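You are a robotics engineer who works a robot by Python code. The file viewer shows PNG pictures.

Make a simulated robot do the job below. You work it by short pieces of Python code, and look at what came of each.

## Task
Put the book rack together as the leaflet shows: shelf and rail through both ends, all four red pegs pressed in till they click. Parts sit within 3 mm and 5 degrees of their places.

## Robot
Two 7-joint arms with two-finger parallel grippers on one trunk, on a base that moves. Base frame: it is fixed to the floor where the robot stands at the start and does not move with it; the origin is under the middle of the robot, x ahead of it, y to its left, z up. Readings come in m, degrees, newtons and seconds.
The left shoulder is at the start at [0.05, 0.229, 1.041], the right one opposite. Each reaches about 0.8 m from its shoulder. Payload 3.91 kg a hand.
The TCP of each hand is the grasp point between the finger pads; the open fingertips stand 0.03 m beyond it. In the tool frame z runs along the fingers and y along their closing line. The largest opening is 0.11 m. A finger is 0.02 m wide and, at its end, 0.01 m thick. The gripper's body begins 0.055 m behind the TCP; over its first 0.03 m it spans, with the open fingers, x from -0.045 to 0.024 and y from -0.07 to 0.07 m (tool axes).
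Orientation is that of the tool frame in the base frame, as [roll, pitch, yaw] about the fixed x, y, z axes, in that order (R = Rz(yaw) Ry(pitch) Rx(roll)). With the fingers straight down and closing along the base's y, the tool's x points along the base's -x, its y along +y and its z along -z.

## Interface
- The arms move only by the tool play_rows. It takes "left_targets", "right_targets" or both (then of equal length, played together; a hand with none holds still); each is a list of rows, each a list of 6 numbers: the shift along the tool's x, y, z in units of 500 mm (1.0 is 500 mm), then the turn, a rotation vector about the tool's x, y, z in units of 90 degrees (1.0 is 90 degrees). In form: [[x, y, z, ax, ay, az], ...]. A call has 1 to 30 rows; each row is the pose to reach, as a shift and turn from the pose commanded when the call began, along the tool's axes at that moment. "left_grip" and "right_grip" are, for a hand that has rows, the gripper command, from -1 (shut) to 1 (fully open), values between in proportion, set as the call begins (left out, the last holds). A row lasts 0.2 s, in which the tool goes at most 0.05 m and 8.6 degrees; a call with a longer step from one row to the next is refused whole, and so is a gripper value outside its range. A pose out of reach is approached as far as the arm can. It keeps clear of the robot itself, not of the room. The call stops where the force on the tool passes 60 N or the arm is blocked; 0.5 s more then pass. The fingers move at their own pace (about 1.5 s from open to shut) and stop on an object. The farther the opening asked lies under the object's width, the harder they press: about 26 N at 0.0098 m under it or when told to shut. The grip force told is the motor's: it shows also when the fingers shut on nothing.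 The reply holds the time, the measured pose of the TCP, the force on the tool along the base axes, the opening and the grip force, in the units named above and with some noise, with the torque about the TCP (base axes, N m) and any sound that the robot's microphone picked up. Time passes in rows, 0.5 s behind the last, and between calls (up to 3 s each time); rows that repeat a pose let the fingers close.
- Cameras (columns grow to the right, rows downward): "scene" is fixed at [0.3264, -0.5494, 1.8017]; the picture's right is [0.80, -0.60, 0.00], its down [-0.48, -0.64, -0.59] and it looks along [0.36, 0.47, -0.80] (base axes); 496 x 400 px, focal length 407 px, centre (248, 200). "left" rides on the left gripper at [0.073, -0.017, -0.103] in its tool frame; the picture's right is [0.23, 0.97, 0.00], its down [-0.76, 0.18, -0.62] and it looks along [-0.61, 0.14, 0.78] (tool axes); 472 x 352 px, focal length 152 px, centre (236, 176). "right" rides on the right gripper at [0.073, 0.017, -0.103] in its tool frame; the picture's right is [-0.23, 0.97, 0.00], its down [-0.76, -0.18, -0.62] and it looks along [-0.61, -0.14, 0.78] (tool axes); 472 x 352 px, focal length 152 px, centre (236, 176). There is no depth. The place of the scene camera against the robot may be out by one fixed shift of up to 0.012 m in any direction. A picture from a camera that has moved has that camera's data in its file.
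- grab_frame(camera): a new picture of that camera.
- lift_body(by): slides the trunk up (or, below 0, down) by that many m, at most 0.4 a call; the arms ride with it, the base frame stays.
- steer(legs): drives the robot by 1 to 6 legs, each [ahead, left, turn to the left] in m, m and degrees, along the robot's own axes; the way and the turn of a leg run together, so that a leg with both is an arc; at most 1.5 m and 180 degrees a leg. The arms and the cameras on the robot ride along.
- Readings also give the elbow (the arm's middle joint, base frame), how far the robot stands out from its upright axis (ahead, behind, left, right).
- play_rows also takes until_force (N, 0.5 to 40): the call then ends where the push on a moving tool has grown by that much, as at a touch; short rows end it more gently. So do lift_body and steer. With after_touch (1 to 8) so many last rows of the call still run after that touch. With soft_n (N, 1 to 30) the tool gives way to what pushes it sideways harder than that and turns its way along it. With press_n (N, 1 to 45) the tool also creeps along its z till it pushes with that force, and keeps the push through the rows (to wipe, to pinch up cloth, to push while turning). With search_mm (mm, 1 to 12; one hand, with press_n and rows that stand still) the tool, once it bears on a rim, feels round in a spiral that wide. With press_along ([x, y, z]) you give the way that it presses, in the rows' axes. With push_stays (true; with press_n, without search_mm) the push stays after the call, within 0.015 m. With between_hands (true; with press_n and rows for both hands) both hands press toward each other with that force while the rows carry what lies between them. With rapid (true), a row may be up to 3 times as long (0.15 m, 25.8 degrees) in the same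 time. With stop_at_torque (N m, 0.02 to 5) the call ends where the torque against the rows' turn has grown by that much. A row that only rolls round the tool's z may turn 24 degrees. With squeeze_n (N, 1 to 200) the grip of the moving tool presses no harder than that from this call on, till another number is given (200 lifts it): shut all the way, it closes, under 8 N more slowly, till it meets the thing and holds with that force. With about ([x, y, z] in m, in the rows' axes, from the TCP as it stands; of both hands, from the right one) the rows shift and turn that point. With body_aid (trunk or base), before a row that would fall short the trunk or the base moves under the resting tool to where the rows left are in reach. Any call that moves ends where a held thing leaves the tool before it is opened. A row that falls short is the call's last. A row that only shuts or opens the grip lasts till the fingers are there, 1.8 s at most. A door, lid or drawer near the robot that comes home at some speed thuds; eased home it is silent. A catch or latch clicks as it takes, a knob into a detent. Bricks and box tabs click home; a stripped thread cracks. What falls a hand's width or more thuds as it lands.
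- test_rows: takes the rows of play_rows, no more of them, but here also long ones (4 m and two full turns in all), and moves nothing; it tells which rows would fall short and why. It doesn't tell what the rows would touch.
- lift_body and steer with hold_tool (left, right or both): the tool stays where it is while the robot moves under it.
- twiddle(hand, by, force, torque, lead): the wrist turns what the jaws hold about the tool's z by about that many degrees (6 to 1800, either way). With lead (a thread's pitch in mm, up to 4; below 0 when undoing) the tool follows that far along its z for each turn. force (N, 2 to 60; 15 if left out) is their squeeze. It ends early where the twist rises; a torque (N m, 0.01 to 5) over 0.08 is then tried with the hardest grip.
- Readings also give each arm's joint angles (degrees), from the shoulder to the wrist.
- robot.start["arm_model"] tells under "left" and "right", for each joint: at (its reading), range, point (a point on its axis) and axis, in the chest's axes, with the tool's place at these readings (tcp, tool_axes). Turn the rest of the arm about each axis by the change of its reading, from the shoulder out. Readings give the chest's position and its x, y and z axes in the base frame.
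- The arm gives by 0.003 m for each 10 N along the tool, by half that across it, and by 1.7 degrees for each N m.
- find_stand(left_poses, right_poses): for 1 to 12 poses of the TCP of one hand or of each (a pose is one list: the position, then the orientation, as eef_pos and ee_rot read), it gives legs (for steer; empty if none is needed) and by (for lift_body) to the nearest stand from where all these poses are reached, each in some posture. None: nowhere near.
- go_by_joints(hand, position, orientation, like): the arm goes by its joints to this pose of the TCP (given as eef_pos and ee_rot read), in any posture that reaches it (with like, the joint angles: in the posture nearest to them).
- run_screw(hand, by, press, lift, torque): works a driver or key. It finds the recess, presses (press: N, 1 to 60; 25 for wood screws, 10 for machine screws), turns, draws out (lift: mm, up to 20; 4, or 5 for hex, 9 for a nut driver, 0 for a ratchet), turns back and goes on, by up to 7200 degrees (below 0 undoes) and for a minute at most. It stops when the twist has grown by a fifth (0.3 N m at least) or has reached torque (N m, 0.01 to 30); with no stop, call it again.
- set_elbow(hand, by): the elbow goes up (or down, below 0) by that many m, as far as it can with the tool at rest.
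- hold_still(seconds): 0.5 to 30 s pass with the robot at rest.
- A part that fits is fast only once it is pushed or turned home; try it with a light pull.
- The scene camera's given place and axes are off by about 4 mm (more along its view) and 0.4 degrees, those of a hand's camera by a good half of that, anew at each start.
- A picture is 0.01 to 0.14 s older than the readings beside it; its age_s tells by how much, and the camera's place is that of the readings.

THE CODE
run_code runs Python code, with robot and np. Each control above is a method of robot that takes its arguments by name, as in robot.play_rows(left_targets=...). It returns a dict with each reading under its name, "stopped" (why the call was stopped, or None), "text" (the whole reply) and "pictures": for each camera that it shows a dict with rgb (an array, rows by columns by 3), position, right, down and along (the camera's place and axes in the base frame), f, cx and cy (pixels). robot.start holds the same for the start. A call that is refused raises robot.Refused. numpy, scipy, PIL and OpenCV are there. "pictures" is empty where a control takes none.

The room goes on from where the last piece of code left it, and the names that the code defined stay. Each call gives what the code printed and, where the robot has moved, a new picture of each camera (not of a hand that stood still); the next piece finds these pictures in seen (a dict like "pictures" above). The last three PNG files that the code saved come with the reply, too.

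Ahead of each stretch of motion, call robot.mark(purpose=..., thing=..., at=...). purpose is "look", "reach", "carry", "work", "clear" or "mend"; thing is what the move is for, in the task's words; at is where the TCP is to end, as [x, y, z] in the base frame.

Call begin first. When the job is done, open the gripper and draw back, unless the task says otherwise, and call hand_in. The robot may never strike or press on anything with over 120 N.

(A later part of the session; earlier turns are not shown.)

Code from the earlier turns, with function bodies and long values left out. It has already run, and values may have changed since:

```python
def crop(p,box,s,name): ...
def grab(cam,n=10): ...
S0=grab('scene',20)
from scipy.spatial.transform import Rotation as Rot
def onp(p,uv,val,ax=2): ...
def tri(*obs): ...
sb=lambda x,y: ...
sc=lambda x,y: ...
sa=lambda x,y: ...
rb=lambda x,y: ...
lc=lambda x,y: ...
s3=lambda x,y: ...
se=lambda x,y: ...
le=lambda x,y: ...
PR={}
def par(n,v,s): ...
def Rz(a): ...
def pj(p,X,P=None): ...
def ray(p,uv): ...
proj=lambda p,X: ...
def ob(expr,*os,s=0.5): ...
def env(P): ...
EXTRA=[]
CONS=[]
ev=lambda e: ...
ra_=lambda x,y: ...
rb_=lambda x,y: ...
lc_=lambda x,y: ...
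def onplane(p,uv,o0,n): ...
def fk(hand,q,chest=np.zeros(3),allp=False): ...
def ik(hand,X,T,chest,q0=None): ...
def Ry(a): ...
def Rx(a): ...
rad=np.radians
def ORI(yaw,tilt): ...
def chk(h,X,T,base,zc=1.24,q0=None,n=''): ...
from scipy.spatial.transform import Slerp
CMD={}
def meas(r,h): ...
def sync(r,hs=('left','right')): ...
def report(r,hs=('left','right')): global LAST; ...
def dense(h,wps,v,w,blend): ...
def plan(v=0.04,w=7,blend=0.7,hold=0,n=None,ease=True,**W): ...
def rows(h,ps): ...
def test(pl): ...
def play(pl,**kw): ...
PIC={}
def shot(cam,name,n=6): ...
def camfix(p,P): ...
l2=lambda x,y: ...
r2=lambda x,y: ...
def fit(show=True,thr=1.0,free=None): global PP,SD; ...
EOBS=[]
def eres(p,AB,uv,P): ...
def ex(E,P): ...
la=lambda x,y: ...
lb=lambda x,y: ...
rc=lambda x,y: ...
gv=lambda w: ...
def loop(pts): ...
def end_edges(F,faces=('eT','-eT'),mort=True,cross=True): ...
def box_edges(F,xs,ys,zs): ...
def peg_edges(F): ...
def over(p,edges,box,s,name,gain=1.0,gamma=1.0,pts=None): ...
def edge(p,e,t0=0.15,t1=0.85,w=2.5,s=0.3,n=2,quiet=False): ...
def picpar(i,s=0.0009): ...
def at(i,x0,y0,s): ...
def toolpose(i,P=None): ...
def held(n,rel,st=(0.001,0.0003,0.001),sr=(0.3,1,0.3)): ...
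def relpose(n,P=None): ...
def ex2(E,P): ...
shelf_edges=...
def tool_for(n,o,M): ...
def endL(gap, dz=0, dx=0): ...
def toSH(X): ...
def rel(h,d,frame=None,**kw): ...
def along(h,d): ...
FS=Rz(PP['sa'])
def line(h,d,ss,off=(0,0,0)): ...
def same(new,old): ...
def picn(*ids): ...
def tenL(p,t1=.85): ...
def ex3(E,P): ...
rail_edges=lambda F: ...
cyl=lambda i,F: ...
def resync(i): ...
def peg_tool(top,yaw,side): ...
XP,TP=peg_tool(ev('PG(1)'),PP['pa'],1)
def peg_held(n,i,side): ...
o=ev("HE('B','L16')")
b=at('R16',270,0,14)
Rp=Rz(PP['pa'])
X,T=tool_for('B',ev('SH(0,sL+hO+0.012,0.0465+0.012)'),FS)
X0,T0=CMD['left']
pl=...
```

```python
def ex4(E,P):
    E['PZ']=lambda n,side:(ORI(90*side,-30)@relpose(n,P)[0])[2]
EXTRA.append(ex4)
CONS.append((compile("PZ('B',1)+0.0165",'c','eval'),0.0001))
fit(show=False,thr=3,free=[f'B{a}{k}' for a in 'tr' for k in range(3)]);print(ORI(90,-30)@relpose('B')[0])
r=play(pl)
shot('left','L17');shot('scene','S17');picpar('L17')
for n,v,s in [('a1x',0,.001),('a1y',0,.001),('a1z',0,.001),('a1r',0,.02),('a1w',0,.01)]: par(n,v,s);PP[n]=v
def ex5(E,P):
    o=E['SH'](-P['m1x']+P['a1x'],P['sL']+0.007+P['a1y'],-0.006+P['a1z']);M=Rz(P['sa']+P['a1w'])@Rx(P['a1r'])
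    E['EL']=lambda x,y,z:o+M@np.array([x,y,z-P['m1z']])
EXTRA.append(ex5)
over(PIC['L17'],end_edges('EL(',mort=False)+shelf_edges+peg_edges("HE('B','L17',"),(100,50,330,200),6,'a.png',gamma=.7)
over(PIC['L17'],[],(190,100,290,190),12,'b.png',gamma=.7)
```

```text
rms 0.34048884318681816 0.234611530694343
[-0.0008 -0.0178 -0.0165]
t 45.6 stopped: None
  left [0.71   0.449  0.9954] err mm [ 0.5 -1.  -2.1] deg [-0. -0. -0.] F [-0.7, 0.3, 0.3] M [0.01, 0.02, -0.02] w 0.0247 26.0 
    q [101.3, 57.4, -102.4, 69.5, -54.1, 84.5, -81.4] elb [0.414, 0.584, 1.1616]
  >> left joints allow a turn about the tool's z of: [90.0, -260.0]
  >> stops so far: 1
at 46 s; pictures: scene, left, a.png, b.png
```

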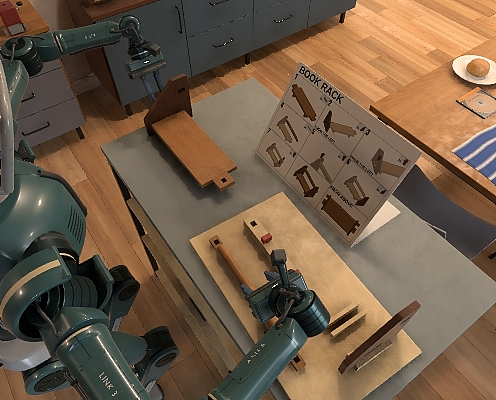

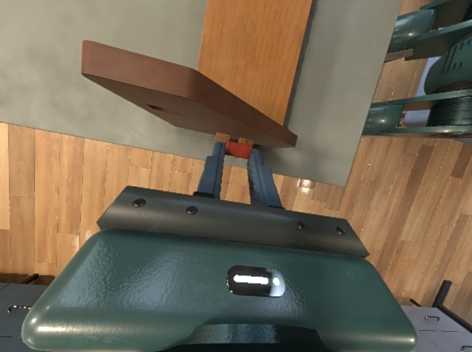

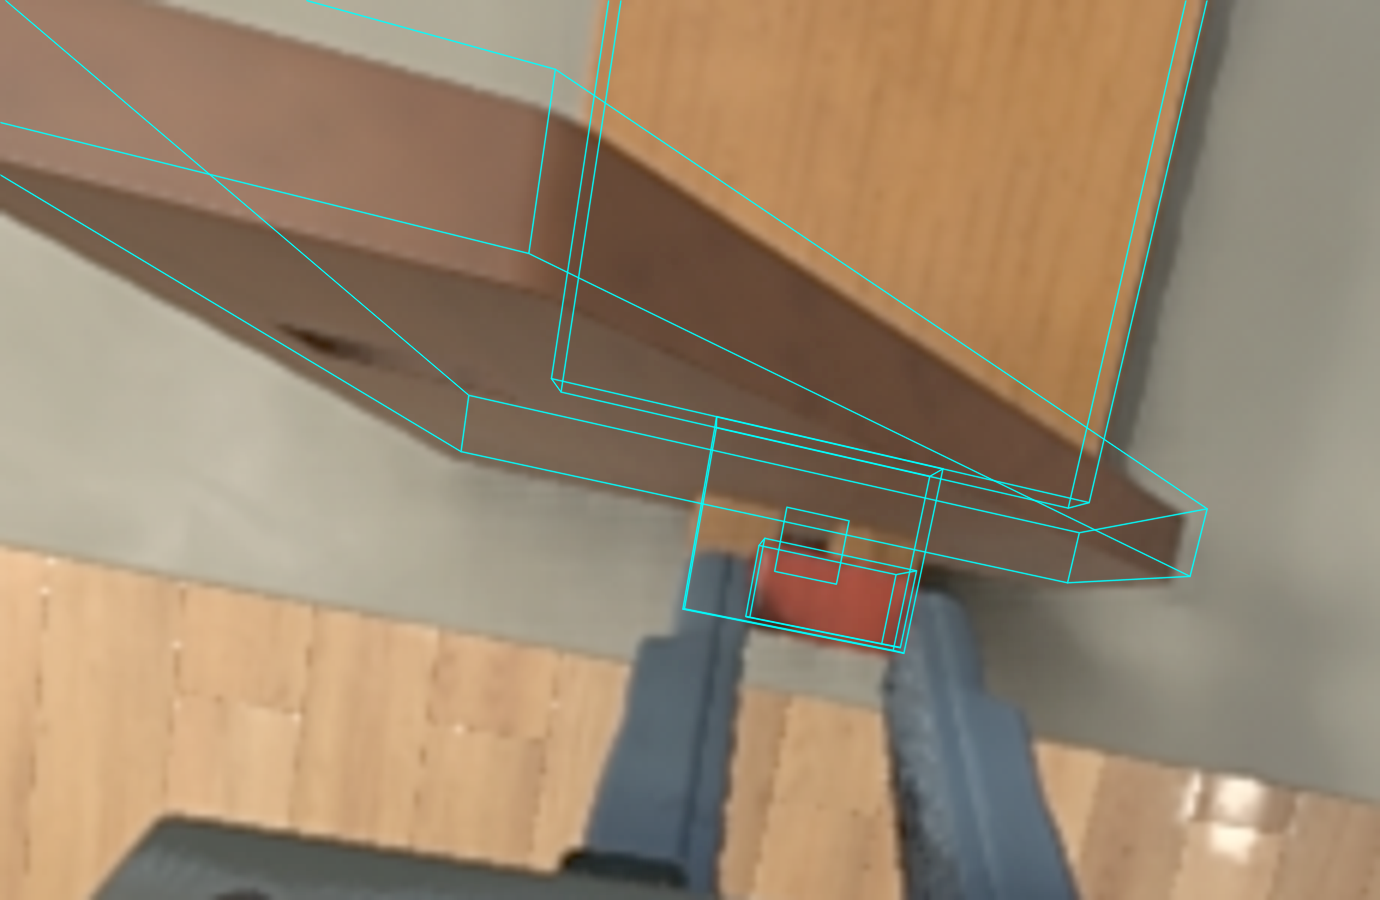

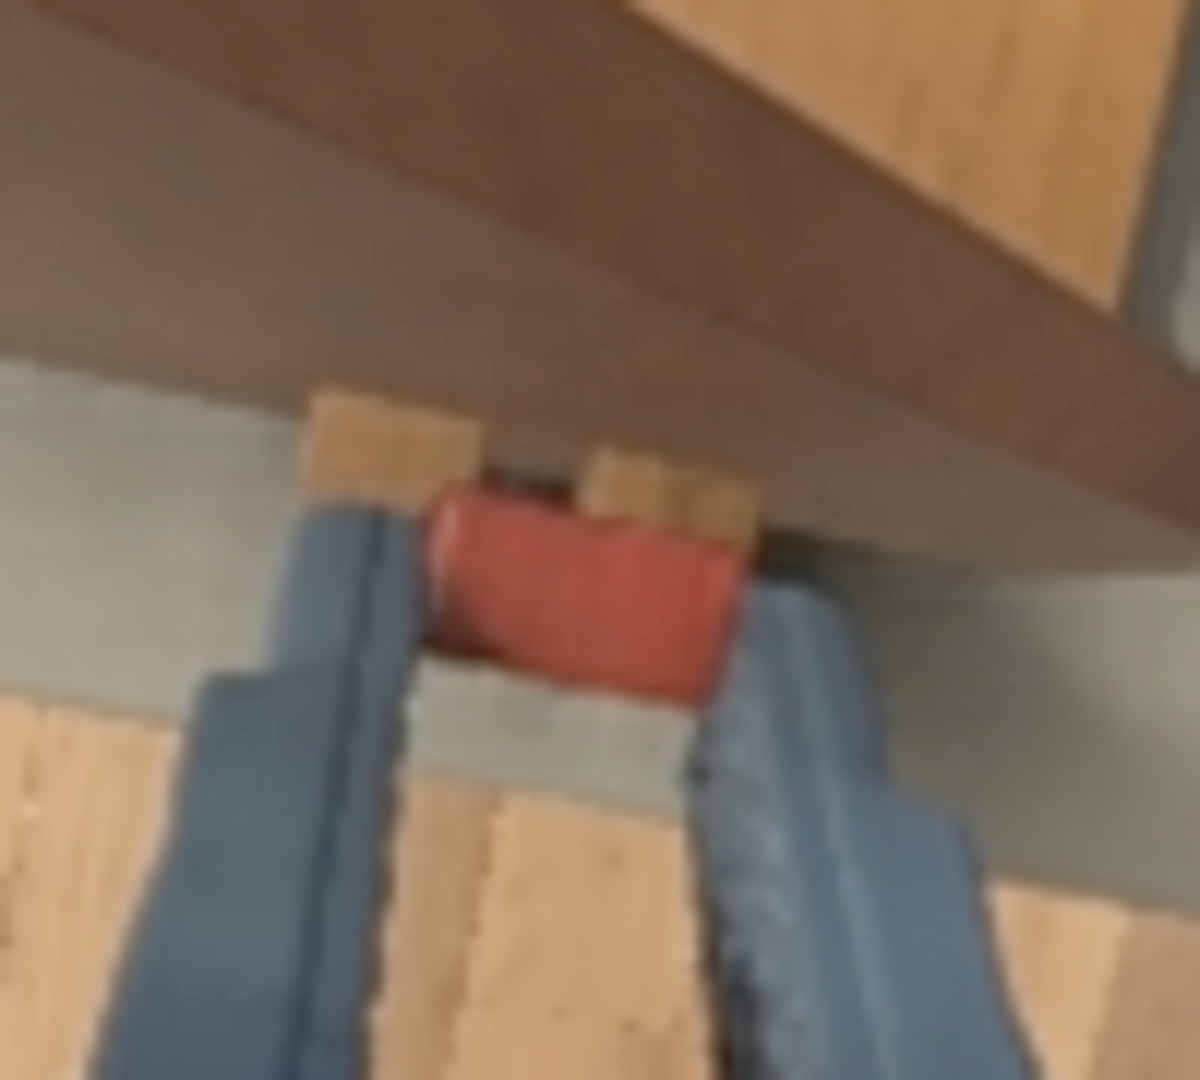

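```python
a=at('L17',100,50,6);b=at('L17',190,100,12);p=PIC['L17']
ob('EL(eX,-eT,eH)',a(560,110),s=1);ob('EL(eX,eT,eH)',a(538,293),s=1);ob('EL(-eW,eT,eH0)',a(1173,582),s=1);ob('EL(eW,eT,0)',a(457,462),s=1);ob('EL(eW,eT,eH)',(p,(81,73.5)),s=1)
fr_=picn('L17')+['a1x','a1y','a1z','a1r','a1w']
fit(show=False,thr=3,free=fr_)
for it in range(2):
    q=it==0
    edge(p,'(SH(sW,sL),SH(sW,-sL))',.2,.45,quiet=q);edge(p,'(SH(-sW,sL),SH(-sW,-sL))',.06,.45,quiet=q)
    edge(p,'(SH(tW,sL),SH(tW,sL+tL))',.42,.6,quiet=q);edge(p,'(SH(-tW,sL),SH(-tW,sL+tL))',.42,.55,quiet=q)
    edge(p,'(SH(hW,sL+hO-hW),SH(hW,sL+hO+hW))',.1,.35,quiet=q);edge(p,'(SH(-hW,sL+hO-hW),SH(-hW,sL+hO+hW))',.1,.35,quiet=q)
    edge(p,'(EL(eX,-eT,eH),EL(eW,-eT,eH))',quiet=q);edge(p,'(EL(eX,eT,eH),EL(eW,eT,eH))',quiet=q);edge(p,'(EL(eW,eT,0),EL(eW,eT,eH))',quiet=q);edge(p,'(EL(-eW,-eT,eH0),EL(eX,-eT,eH))',.2,.9,n=3,quiet=q);edge(p,'(EL(eW,-eT,eH),EL(eW,eT,eH))',quiet=q)
    edge(p,'(EL(eW,eT,0),EL(-eW,eT,0))',.03,.3,quiet=q);edge(p,'(EL(-eW,-eT,eH0),EL(-eW,eT,eH0))',quiet=q);edge(p,'(EL(m1x+m1w,eT,m1z+m1h),EL(m1x-m1w,eT,m1z+m1h))',.08,.3,quiet=q)
    fit(show=fr_,thr=2,free=fr_)
print('peg top',toSH(ev("HE('B','L17')"))*1000,'tip',toSH(ev("HE('B','L17',0,0,-0.047)"))*1000,'hole y',(PP['sL']+PP['hO'])*1000,'end face',toSH(ev('EL(m1x,eT,m1z+m1h)'))*1000,toSH(ev('EL(m1x,eT,m1z+0.05)'))*1000)
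print('hole edges',[toSH(onp(*b(*q),PP['zt']+PP['sh']))*1000 for q in [(483,450),(585,475),(305,440),(760,515),(400,403),(690,463)]])
print('table edge',[onp(*a(*q),PP['zt']) for q in [(0,545),(600,657),(1050,742)]],[onp(PIC['L10'],(150+x/5,y/5),PP['zt']) for x,y in [(948,0),(765,305)]])
```

```text
rms 0.3562026066472492 0.234611530694343
L17_t0=0.0001±0.0005; L17_r0=-0.0002±0.0017; L17_t1=-0.0008±0.0008; L17_r1=0.0060±0.0025; L17_t2=0.0003±0.0006; L17_r2=0.0012±0.0016; a1x=0.0001±0.0003; a1y=0.0010±0.0008; a1z=-0.0035±0.0006; a1r=0.0064±0.0025; a1w=0.0099±0.0030
rms 0.3576111446359639 0.26230679361201265
L17 (SH(sW,sL),SH(sW,-sL)) [(0.1, 25)]
L17 (SH(-sW,sL),SH(-sW,-sL)) [(0.3, 61), (0.2, 62)]
L17 (SH(tW,sL),SH(tW,sL+tL)) [(0.3, 29)]
L17 (SH(-tW,sL),SH(-tW,sL+tL)) [(-0.1, 35)]
L17 (SH(hW,sL+hO-hW),SH(hW,sL+hO+hW)) [(-0.2, 39)]
L17 (SH(-hW,sL+hO-hW),SH(-hW,sL+hO+hW)) [(1.4, 37)]
L17 (EL(eX,-eT,eH),EL(eW,-eT,eH)) [(0.5, 71), (0.7, 65)]
L17 (EL(eX,eT,eH),EL(eW,eT,eH)) [(-0.4, 47), (-0.1, 53)]
L17 (EL(eW,eT,0),EL(eW,eT,eH)) [(-0.3, 79), (-1.1, 90)]
L17 (EL(-eW,-eT,eH0),EL(eX,-eT,eH)) [(-0.2, 45), (0.0, 71), (0.3, 82)]
L17 (EL(eW,-eT,eH),EL(eW,eT,eH)) [(-0.1, 60), (-0.1, 56)]
L17 (EL(eW,eT,0),EL(-eW,eT,0)) [(-0.3, 44), (-0.3, 41)]
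L17 (EL(-eW,-eT,eH0),EL(-eW,eT,eH0)) [(0.4, 62)]
L17 (EL(m1x+m1w,eT,m1z+m1h),EL(m1x-m1w,eT,m1z+m1h)) [(0.1, 40), (0.2, 38)]
L17_t0=-0.0001±0.0005; L17_r0=-0.0003±0.0017; L17_t1=-0.0008±0.0008; L17_r1=0.0047±0.0024; L17_t2=0.0004±0.0006; L17_r2=0.0011±0.0016; a1x=-0.0003±0.0003; a1y=0.0011±0.0008; a1z=-0.0030±0.0007; a1r=0.0059±0.0025; a1w=0.0081±0.0031
  eres L17 (SH(-hW,sL+hO-hW),SH(-hW,sL+hO+hW)) [1.4]
rms 0.3542860442361983 0.26464288102462613
peg top [ -0.5365 182.081   54.41  ] tip [ -0.7335 182.4734   7.4121] hole y 172.06017848031354 end face [ -0.3337 164.9453  -1.2225] [ -0.3317 164.6967  41.0025]
hole edges [array([  6.2737, 168.0858,   0.    ]), array([ -5.1232, 168.3791,   0.    ]), array([ 25.0884, 171.0061,   0.    ]), array([-25.0778, 168.5883,   0.    ]), array([ 15.9135, 165.1305,   0.    ]), array([-16.2153, 164.741 ,   0.    ])]
table edge [array([0.8941, 0.452 , 0.8835]), array([0.7526, 0.4543, 0.8835]), array([0.6276, 0.4566, 0.8835])] [array([0.6595, 0.4537, 0.8835]), array([0.7039, 0.4535, 0.8835])]
at 46 s; pictures: none, as the robot has not moved
```

```python
X0,T0=CMD['left'];off=FS@[0.0009,-0.0098,0];Z17=toolpose('L17')[0][2]
ps=[(X0+off*.6+[0,0,-.001],T0),(X0+off+[0,0,-.003],T0)]+[(X0+off+[0,0,-s/1000],T0) for s in (6,9,12,15,18,21,24,27,29.5,32,34,35.5,37,38)]
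r=play({'left':ps},until_force=7);print('down',(Z17-r['left_eef_pos'][2])*1000)
shot('left','L18');picpar('L18');over(PIC['L18'],[],(190,100,290,190),10,'b.png',gamma=.7)
```

```text
t 49.0 stopped: stopped in row 15 (left hand): the force on the tool changed by as much as was asked; the commanded pose now lies on the row's line, as far along as the tool got
  left [0.7103 0.439  0.9671] err mm [ 0.1 -1.2  7.6] deg [-0.  0.  0.] F [-0.1, -0.4, 0.0] M [-0.05, -0.02, 0.03] w 0.0247 25.9 
    q [98.7, 57.1, -103.9, 71.1, -54.0, 80.0, -81.8] elb [0.4155, 0.5838, 1.1532]
  >> left joints allow a turn about the tool's z of: [90.0, -260.0]
  >> stops so far: 1
  >> stopped in row 15 (left hand): the force on the tool changed by as much as was asked; the commanded pose now lies on the row's line, as far along as the tool got
down 28.74195283772407
at 49 s; pictures: scene, left, b.png
```

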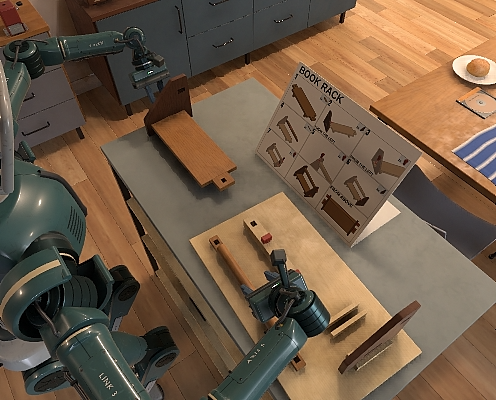

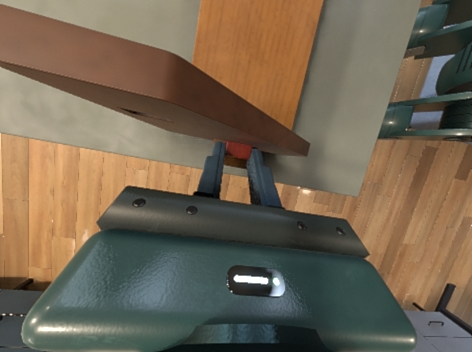

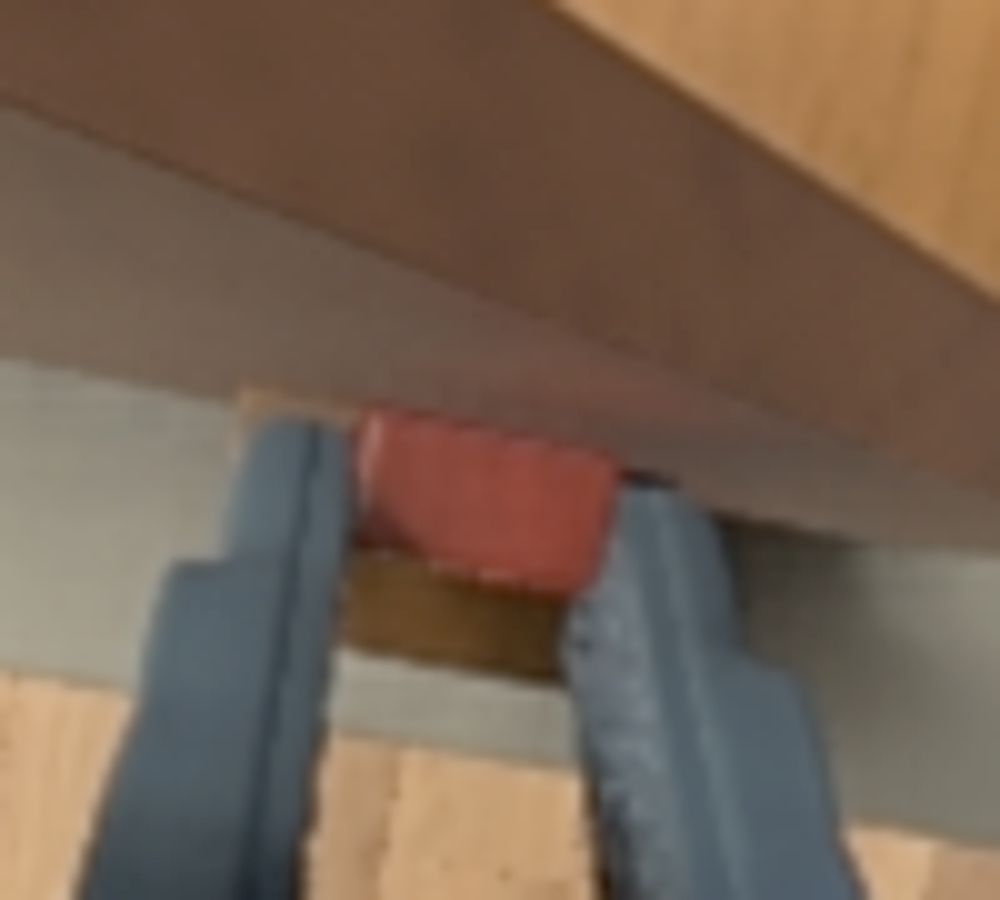

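```python
robot.mark(purpose='work',thing='first red peg',at=list(CMD['left'][0]-[0,0,0.009]))
r=play({'left':[CMD['left']]*6},press_n=22,press_along=along('left',[0,0,-1]));print('down',(Z17-r['left_eef_pos'][2])*1000)
shot('left','L19');picpar('L19');over(PIC['L19'],[],(190,100,290,190),10,'b.png',gamma=.7)
```

```text
t 50.4 stopped: None
  left [0.7107 0.4408 0.9572] err mm [ 0.4  1.8 -9.9] deg [-0.7 -0.4 -0.1] F [-2.6, 2.8, 19.7] M [-0.21, 0.12, -0.03] w 0.0248 26.4 
    q [97.0, 57.1, -103.5, 70.5, -53.7, 78.8, -83.2] elb [0.416, 0.5839, 1.1494]
  >> left joints allow a turn about the tool's z of: [90.0, -270.0]
  >> heard: snap
  >> stops so far: 1
down 38.64195283772398
at 50 s; pictures: scene, left, b.png
```

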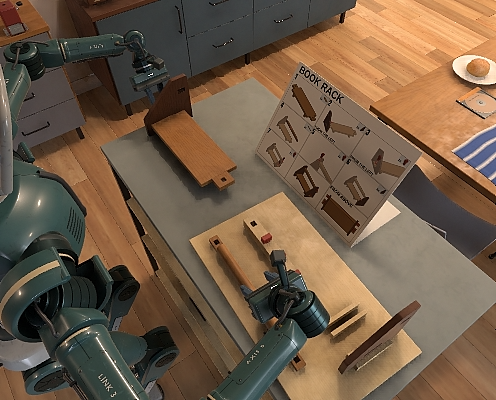

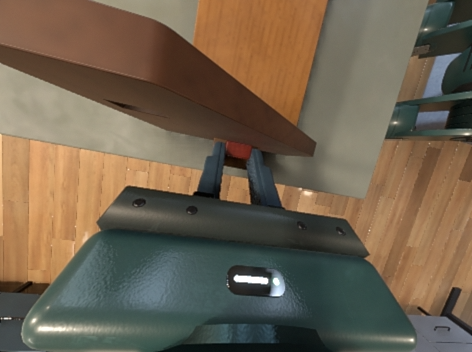

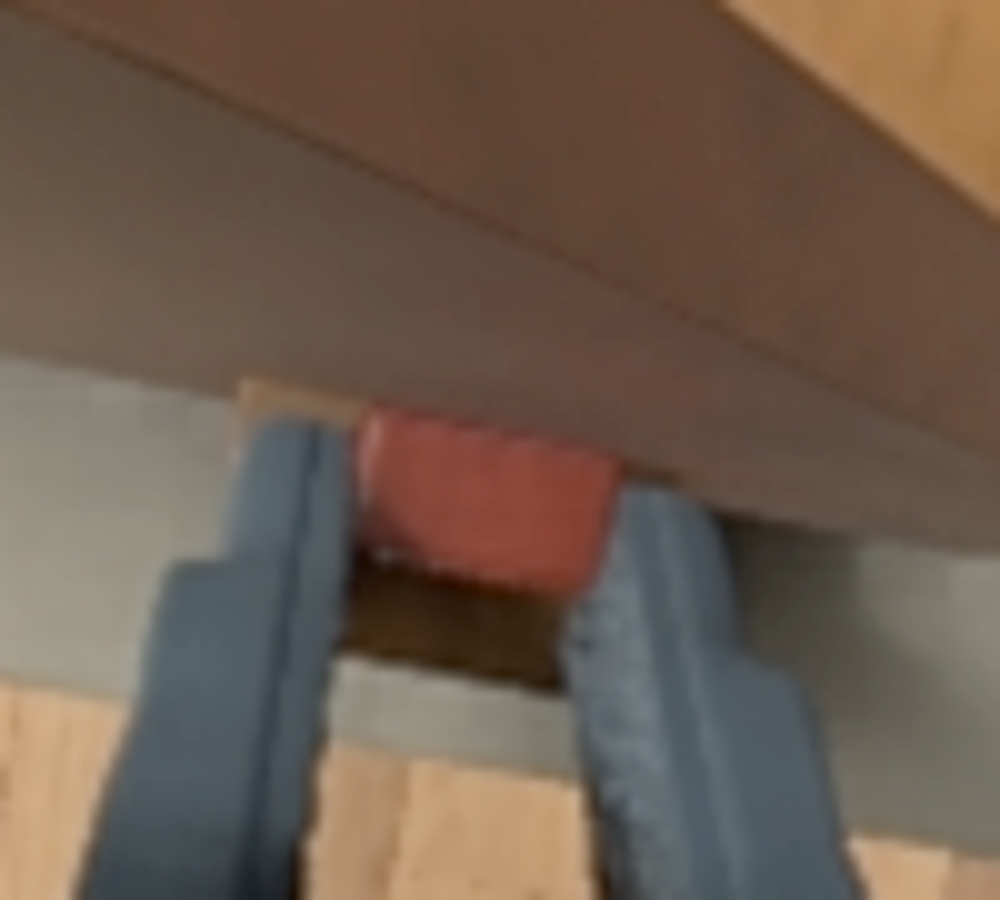

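```python
r=play(line('left',[0,0,1],[1,2,2,2]));print('down',(Z17-r['left_eef_pos'][2])*1000)
shot('left','L20');picpar('L20')
```

```text
t 51.3 stopped: None
  left [0.7109 0.4408 0.9572] err mm [ 0.2  0.  -2. ] deg [-0.7 -0.4  0.1] F [-1.9, 2.2, 14.7] M [-0.22, 0.1, -0.03] w 0.0248 26.1 
    q [97.0, 57.0, -103.5, 70.5, -53.7, 79.0, -83.2] elb [0.416, 0.5839, 1.1494]
  >> left joints allow a turn about the tool's z of: [90.0, -270.0]
  >> stops so far: 1
down 38.64195283772398
at 51 s; pictures: scene
```

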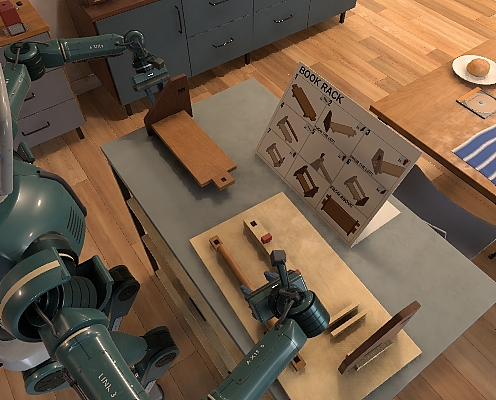

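```python
r=play(line('left',[0,0,1],[3,5.5,6.6,6.6,6.6]));print('down',(Z17-r['left_eef_pos'][2])*1000)
shot('left','L20');picpar('L20');over(PIC['L20'],[],(190,100,290,190),10,'b.png',gamma=.7)
```

```text
t 52.4 stopped: None
  left [0.7106 0.4389 0.958 ] err mm [-0.1 -1.9 -7.8] deg [-0.3 -0.1  0. ] F [-1.4, 0.5, 5.2] M [-0.08, 0.03, -0.05] w 0.0248 26.1 
    q [97.3, 57.0, -103.5, 70.8, -54.1, 79.1, -82.6] elb [0.4165, 0.5825, 1.152]
  >> left joints allow a turn about the tool's z of: [90.0, -270.0]
  >> stops so far: 1
down 37.841952837724065
at 52 s; pictures: scene, b.png
```

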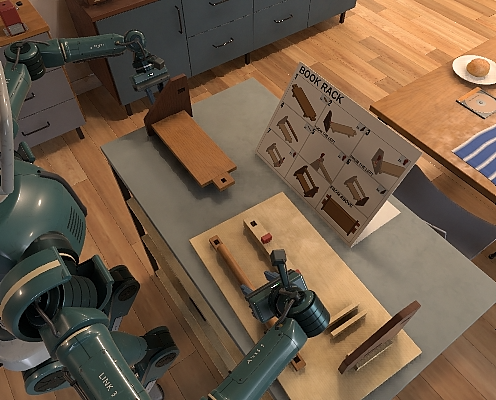

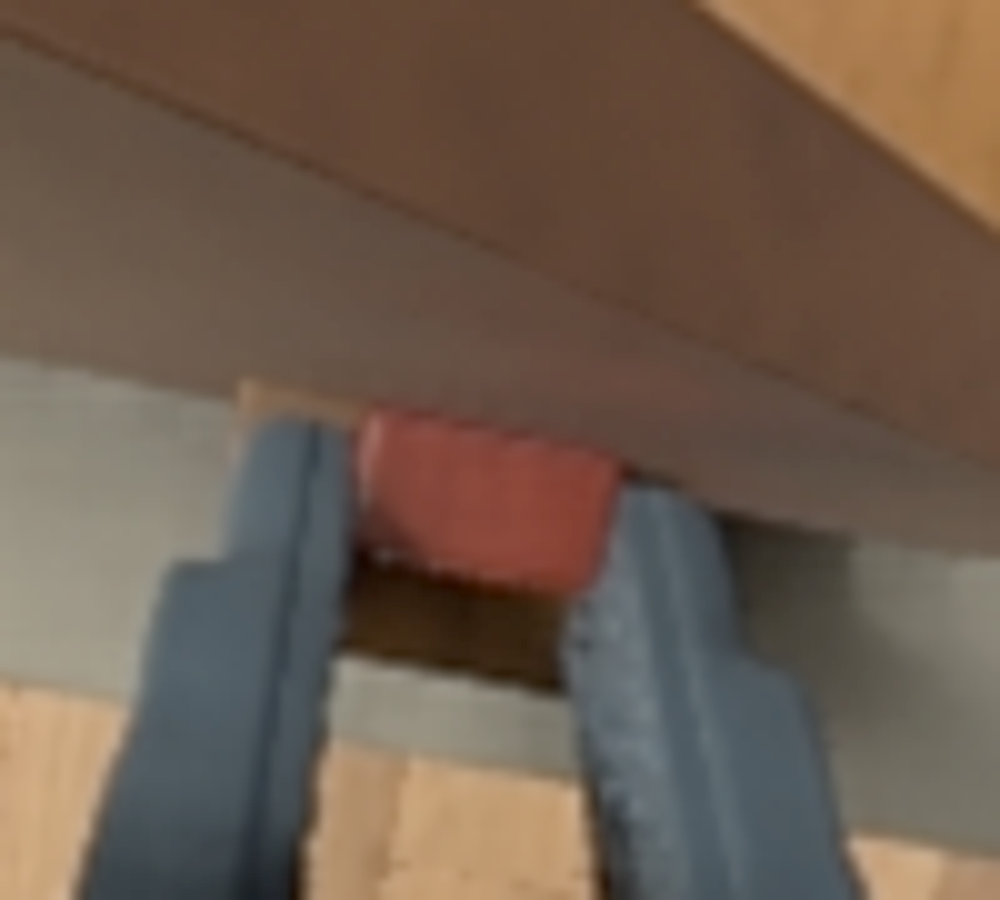

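```python
r=play(line('left',[0,0,1],[3.5,6,6,6]));print('down',(Z17-r['left_eef_pos'][2])*1000)
shot('left','L20');picpar('L20');over(PIC['L20'],[],(190,100,290,190),10,'b.png',gamma=.7)
```

```text
t 53.3 stopped: None
  left [0.7104 0.44   0.9604] err mm [ -0.3  -0.8 -11.4] deg [0.2 0.  0. ] F [1.0, -0.3, -4.5] M [0.05, -0.02, 0.01] w 0.0248 25.8 
    q [97.6, 57.0, -103.5, 71.1, -54.5, 79.4, -82.0] elb [0.4185, 0.5817, 1.1517]
  >> left joints allow a turn about the tool's z of: [90.0, -260.0]
  >> stops so far: 1
down 35.441952837724
at 53 s; pictures: scene, b.png
```

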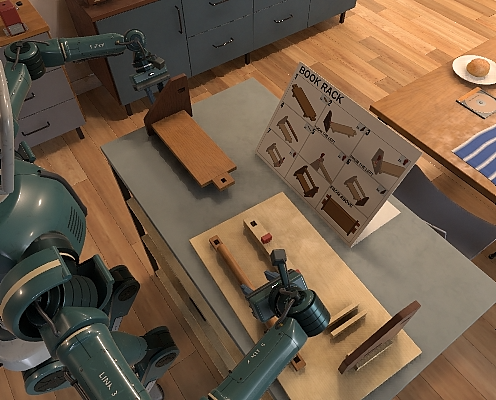

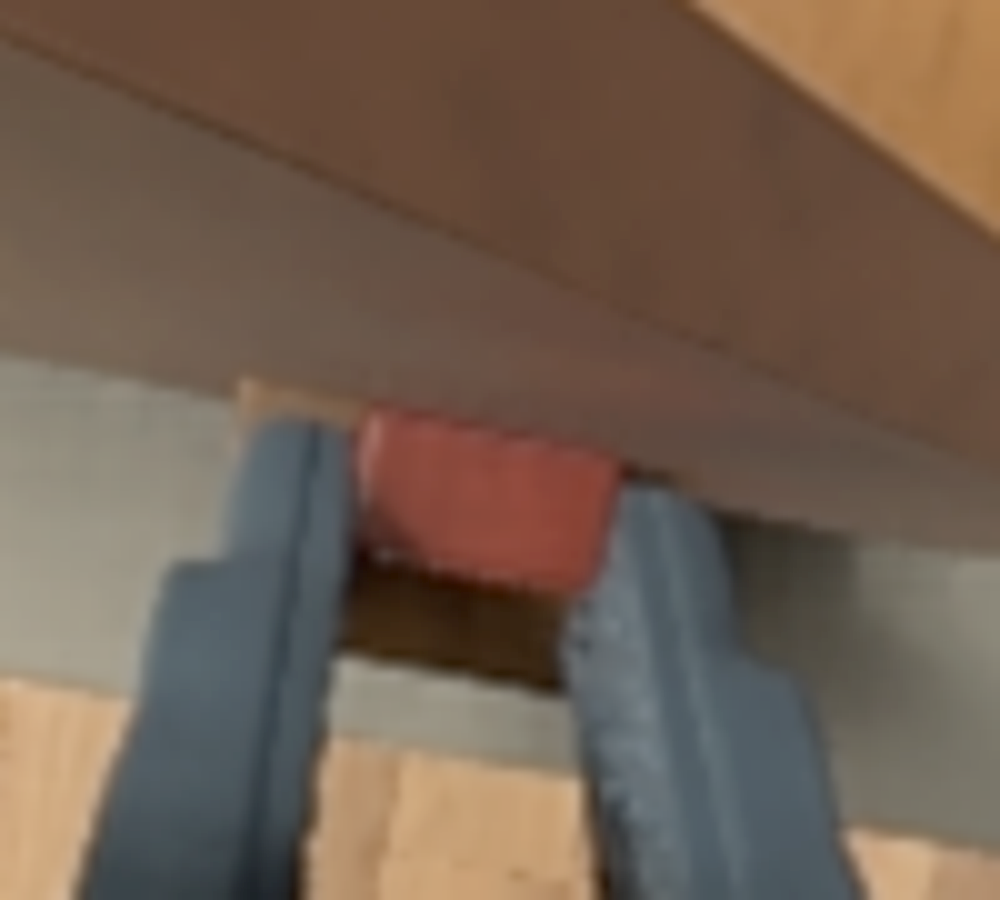

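```python
robot.mark(purpose='clear',thing='first red peg',at=[0.70,0.465,1.06])
r=play(line('left',[0,0,-1],[3.8]))
r=play({'left':[CMD['left']]},left_grip=gv(0.04));sync(r,['left'])
shot('left','L21');picpar('L21')
def eob(e,*os,s=0.5):
    EOBS.append((e,compile(e,'e','eval'),os[0][0],np.array([o[1] for o in os]),s))
par('rZ',0,0.005);PP['rZ']=0;par('rT',0.013,0.002)
cyl=lambda i,F:[f"CY('{i}',{F}0,-sL,rZ),{F}0,sL,rZ),{sd})" for sd in (1,-1)]
def cylob(i,F,A,B):
    cs=cyl(i,F);p=PIC[i]
    d=[abs(eres(p,ev(c),np.array([o[1] for o in A]),PP)).mean() for c in cs];k=int(np.argmin(d))
    eob(cs[k],*A);eob(cs[1-k],*B)
a=at('L13',215,125,12);a2=at('L13',150,30,7);b=at('R13',130,0,5);c=at('R3',195,80,25)
cylob('L13','RA(',[a(995,0),a(905,358),a2(1198,0)],[a(1283,0),a(1175,395),a2(1260,470)])
cylob('R13','RA(',[b(468,340),b(510,620),b(570,995)],[b(540,340),b(581,580),b(650,980)])
cylob('R3','RA(',[c(208,0),c(240,380)],[c(455,0),c(483,400)])
cylob('L0','RA(',[le(540,0),le(1320,150)],[le(60,8),le(1320,300)])
ob('RA(-rW,-sL-tL,-rT)',c(345,855));ob('RA(rW,-sL-tL,-rT)',c(545,822));ob('RA(-rW,sL+tL,-rT)',ra_(1212,257))
fr_=['rx','ry','ra','rh','rW','rT','rR','rr','rp','rZ'];fit(show=fr_,thr=2,free=fr_)
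over(PIC['L15'],rail_edges('RA(')+cyl('L15','RA('),(280,100,360,200),11,'a.png',gamma=.7)
over(PIC['R13'],rail_edges('RA(')+cyl('R13','RA('),(200,40,280,205),7,'b.png',gamma=.7)
over(S0,rail_edges('RA(')+cyl('S0','RA('),(270,325,320,380),18,'c.png',gamma=.7)
```

```text
t 54.0 stopped: None
  left [0.7102 0.4403 0.9582] err mm [-0.5 -0.5 -9.8] deg [-0.  -0.   0.2] F [0.3, 0.7, 1.7] M [0.04, 0.0, -0.01] w 0.0248 25.6 
    q [97.3, 57.0, -103.4, 70.9, -54.4, 79.3, -82.3] elb [0.416, 0.582, 1.1484]
  >> left joints allow a turn about the tool's z of: [90.0, -260.0]
  >> stops so far: 1
t 54.5 stopped: None
  left [0.7111 0.4391 0.9568] err mm [  0.4  -1.7 -11.2] deg [-0.  -0.   0.2] F [0.8, 0.3, 0.0] M [-0.02, 0.03, 0.02] w 0.0399 0.1 
    q [97.2, 57.0, -103.4, 70.9, -54.5, 79.2, -82.4] elb [0.416, 0.582, 1.1484]
  >> left joints allow a turn about the tool's z of: [90.0, -260.0]
  >> stops so far: 1
rx=0.5669±0.0002; ry=-0.2369±0.0003; ra=-0.0779±0.0014; rh=0.0136±0.0006; rW=0.0116±0.0004; rT=0.0135±0.0013; rR=0.0141±0.0004; rr=0.0131±0.0307; rp=-0.0005±0.0022; rZ=0.0005±0.0011
  eres L17 (SH(-hW,sL+hO-hW),SH(-hW,sL+hO+hW)) [1.4]
  eres L13 CY('L13',RA(0,-sL,rZ),RA(0,sL,rZ),1) [1.7 1.7 2.3]
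  eres R13 CY('R13',RA(0,-sL,rZ),RA(0,sL,rZ),-1) [1.9 1.3 1.2]
  eres L0 CY('L0',RA(0,-sL,rZ),RA(0,sL,rZ),-1) [ 2.7 -1. ]
rms 0.35315769742257713 0.42115301518937726
at 55 s; pictures: scene, left, a.png, b.png, c.png
```

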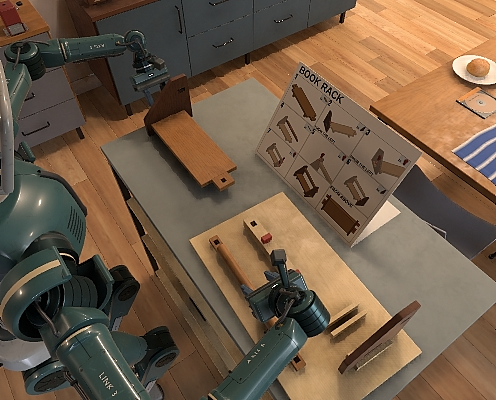

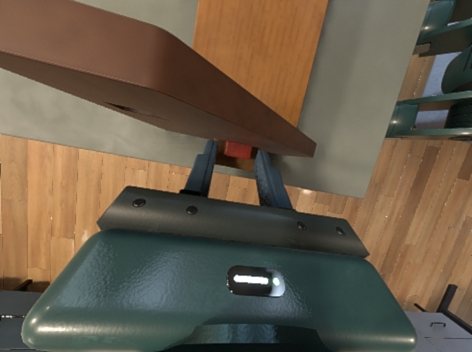

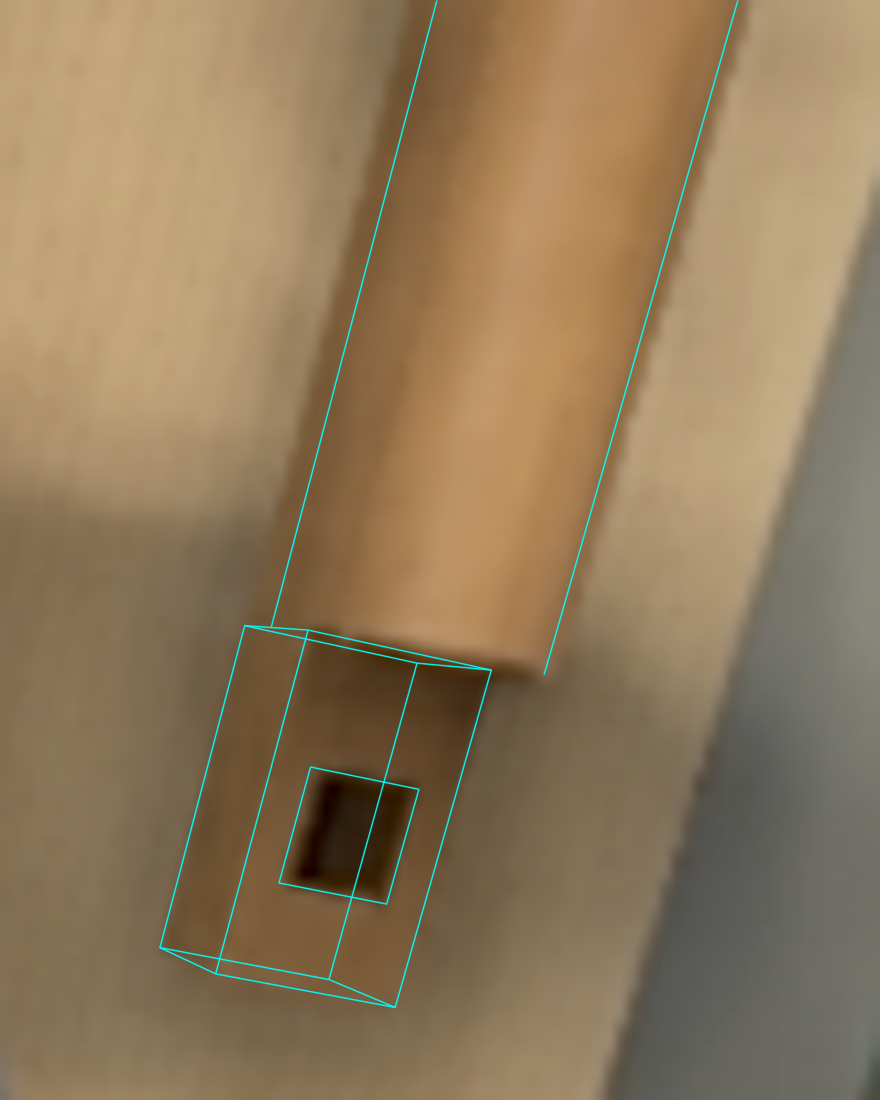

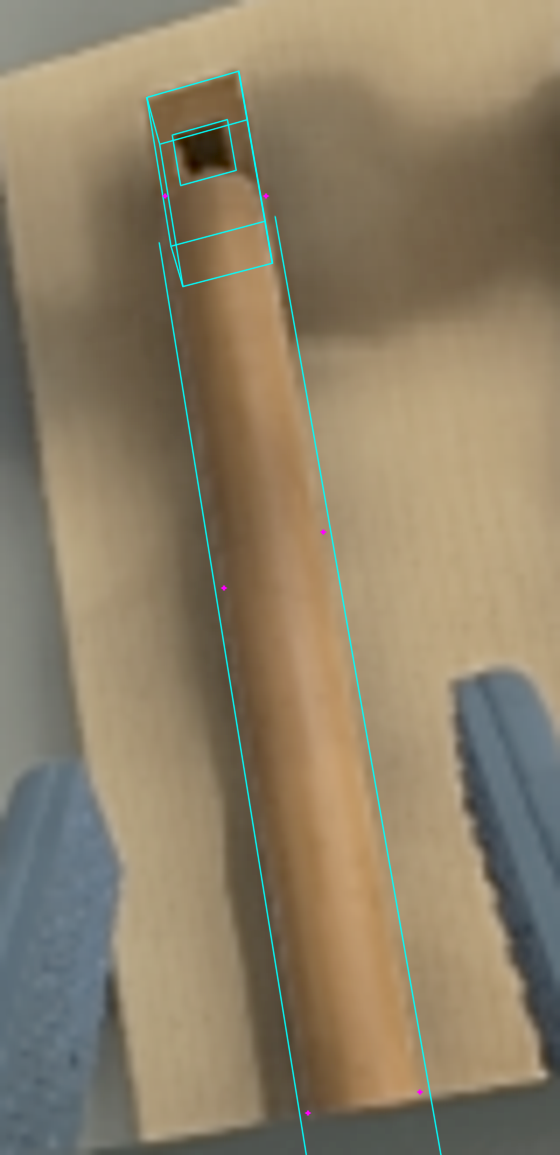

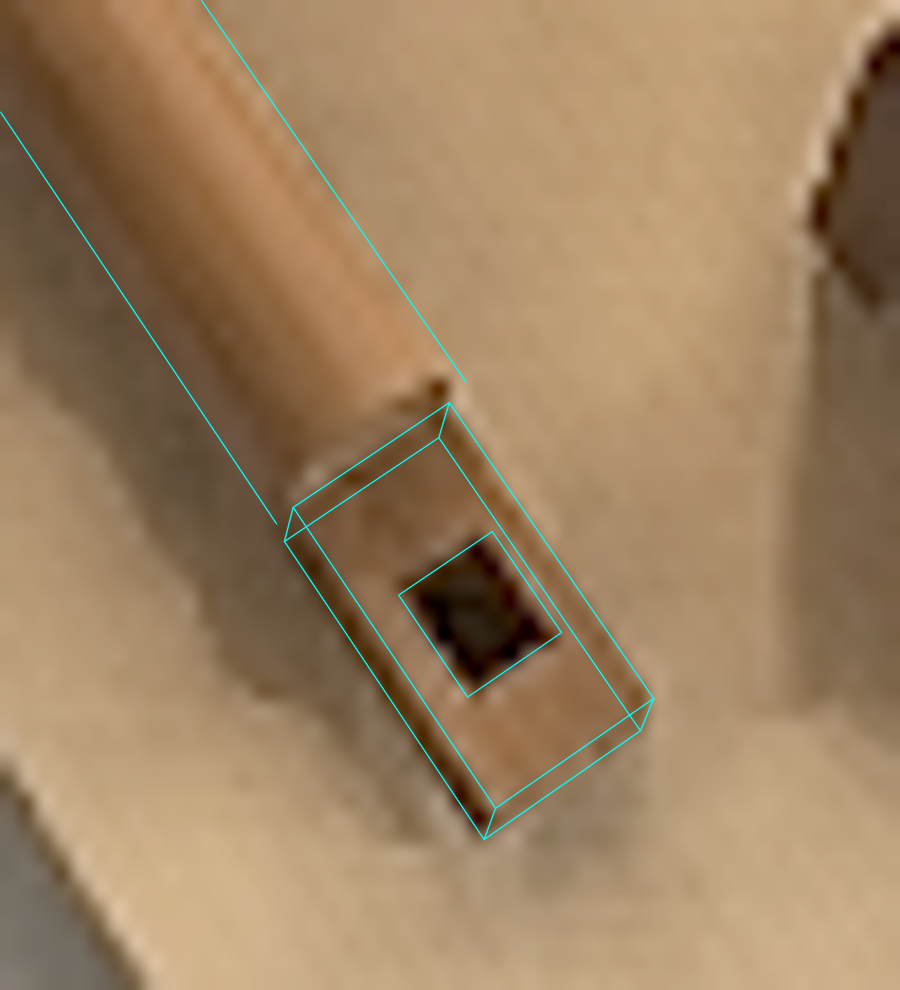

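```python
EOBS[:]=[o for o in EOBS if not(o[0].startswith("CY('L0'") or o[0]=="CY('L13',RA(0,-sL,rZ),RA(0,sL,rZ),1)" or (o[2] is PIC['L17'] and o[0].startswith('(SH(-hW')))]
fit(show=fr_,thr=2,free=fr_)
def tooltri(*obs):
    A=np.zeros((3,3));b=np.zeros(3)
    for (p,uv),i in obs:
        o,d=ray(p,uv);X,T=toolpose(i);o=T.T@(o-X);d=T.T@d;M=np.eye(3)-np.outer(d,d);A+=M;b+=M@o
        print('   at y=-0.02:',o+d*(-0.02-o[1])/d[1])
    return np.linalg.solve(A,b)
s6=at('S6',190,110,9);r4=at('R4',195,0,6)
print(tooltri((s6(402,232),'L6'),(r4(417,135),'L4')),tooltri((s6(456,180),'L6'),(r4(488,62),'L4')))
def rail_tool(tilt,off,F='RA('):
    t=rad(tilt);return ev(f'{F}0,{off-(0.03*np.sin(t)-0.0096*np.cos(t))},{-0.0136+0.0035+0.03*np.cos(t)+0.0096*np.sin(t)})'),ORI(np.degrees(PP['ra'])-90,-tilt)
def vpic(cam,X,T):
    i='R13' if cam=='R' else 'L13';p=PIC[i];X0,T0=p['tools']['right' if cam=='R' else 'left'];Q=T@T0.T
    return dict(cam=cam,position=X+Q@(p['position']-X0),right=Q@p['right'],down=Q@p['down'],along=Q@p['along'],f=p['f'],cx=p['cx'],cy=p['cy'])
for tilt in (45,48,50):
    for off in (0,0.015,0.03):
        X,T=rail_tool(tilt,off);print(tilt,off,pj(vpic('R',X,T),ev('RA(0,sL+tL,0)')).round(1),'box z',(X+T@[-.045,0,-.06])[2].round(4))
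```

```text
rx=0.5669±0.0002; ry=-0.2369±0.0003; ra=-0.0782±0.0013; rh=0.0134±0.0006; rW=0.0116±0.0004; rT=0.0134±0.0013; rR=0.0122±0.0003; rr=0.0258±0.0285; rp=0.0010±0.0022; rZ=0.0051±0.0012
rms 0.35244066453313966 0.26039071453831414
   at y=-0.02: [-0.0257 -0.02   -0.0731]
   at y=-0.02: [-0.025  -0.02   -0.0661]
   at y=-0.02: [-0.0439 -0.02   -0.0715]
   at y=-0.02: [-0.0441 -0.02   -0.0664]
[-0.0227 -0.0103 -0.0597] [-0.042  -0.0109 -0.0597]
45 0 [211.7  -8.3] box z 0.9303
45 0.015 [213.6   3. ] box z 0.9303
45 0.03 [215.5  14.6] box z 0.9303
48 0 [214.3   2.4] box z 0.9256
48 0.015 [216.   12.4] box z 0.9256
48 0.03 [217.7  22.7] box z 0.9256
50 0 [216.   9.] box z 0.9224
50 0.015 [217.5  18.3] box z 0.9224
50 0.03 [219.   27.8] box z 0.9225
at 55 s; pictures: none, as the robot has not moved
```

```python
XP,TP=peg_tool(ev('PG(2)'),PP['pa'],1);XR,TR=rail_tool(48,0.012);X0,T0=CMD['left']
pl=plan(left=[(X0+[0,0.016,0.035],T0),([0.68,0.458,1.075],T0),([0.675,0.33,1.075],T0),(XP+[0,0.05,0.06],TP),(XP+[0,0.002,0.028],TP)],right=[(XR+[0,0,0.022],TR)],blend=0.45)
for a,_ in pl['left'][:9]: print(a)
t=test(pl)
if 'every row' in t['text']:
    robot.mark(purpose='reach',thing='second red peg and rail',at=list(XP))
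    r=play(pl,right_grip=gv(0.042));print(r['chest position'])
    shot('left','L22');shot('right','R22');shot('scene','S22');picpar('L22');picpar('R22')
    over(PIC['L22'],sum([peg_edges(f'PG({i},') for i in (2,3,4)],[]),(170,20,330,195),6,'a.png',gamma=.8)
    over(PIC['R22'],rail_edges('RA(')+cyl('R22','RA(')+sum([peg_edges(f'PG({i},') for i in (2,3,4)],[]),(180,0,400,205),5,'b.png',gamma=.7)
    over(PIC['S22'],end_edges('EL(',('-eT',))+shelf_edges,(135,65,245,200),9,'c.png',gamma=.7)
```

```text
[0.7105 0.4473 0.9761]
[0.7033 0.4554 1.0118]
[0.6903 0.4566 1.0475]
[0.6807 0.445  1.0718]
[0.6781 0.4099 1.075 ]
[0.6766 0.3714 1.075 ]
[0.6754 0.3329 1.0741]
[0.6755 0.2947 1.0694]
[0.676  0.2566 1.0635]
rows [20, 20] every row is in reach
t 58.9 stopped: None
  left [ 0.6768 -0.1266  0.9795] err mm [-3.8 -1.7  0.4] deg [-0.1  0.2 -0.1] F [0.4, 0.5, 0.1] M [0.0, 0.0, -0.01] w 0.0399 0.0 
    q [96.7, -17.0, -100.3, 45.3, -58.4, 61.3, -38.7] elb [0.5217, 0.2232, 1.162]
  right [ 0.5685 -0.2421  0.94  ] err mm [ 1.5 -1.3 -0.9] deg [-0.   0.   0.3] F [-0.4, 0.2, -0.3] M [0.04, 0.0, 0.0] w 0.0421 0.2 
    q [112.6, 87.0, -125.3, 101.2, -41.7, 68.0, -87.4] elb [0.2675, -0.4381, 1.1322]
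  >> left joints allow a turn about the tool's z of: [130.0, -220.0]
  >> right joints allow a turn about the tool's z of: [260.0, -80.0]
  >> stops so far: 1
[0.184, 0.1027, 1.1307]
at 59 s; pictures: scene, right, left, a.png, b.png, c.png
```

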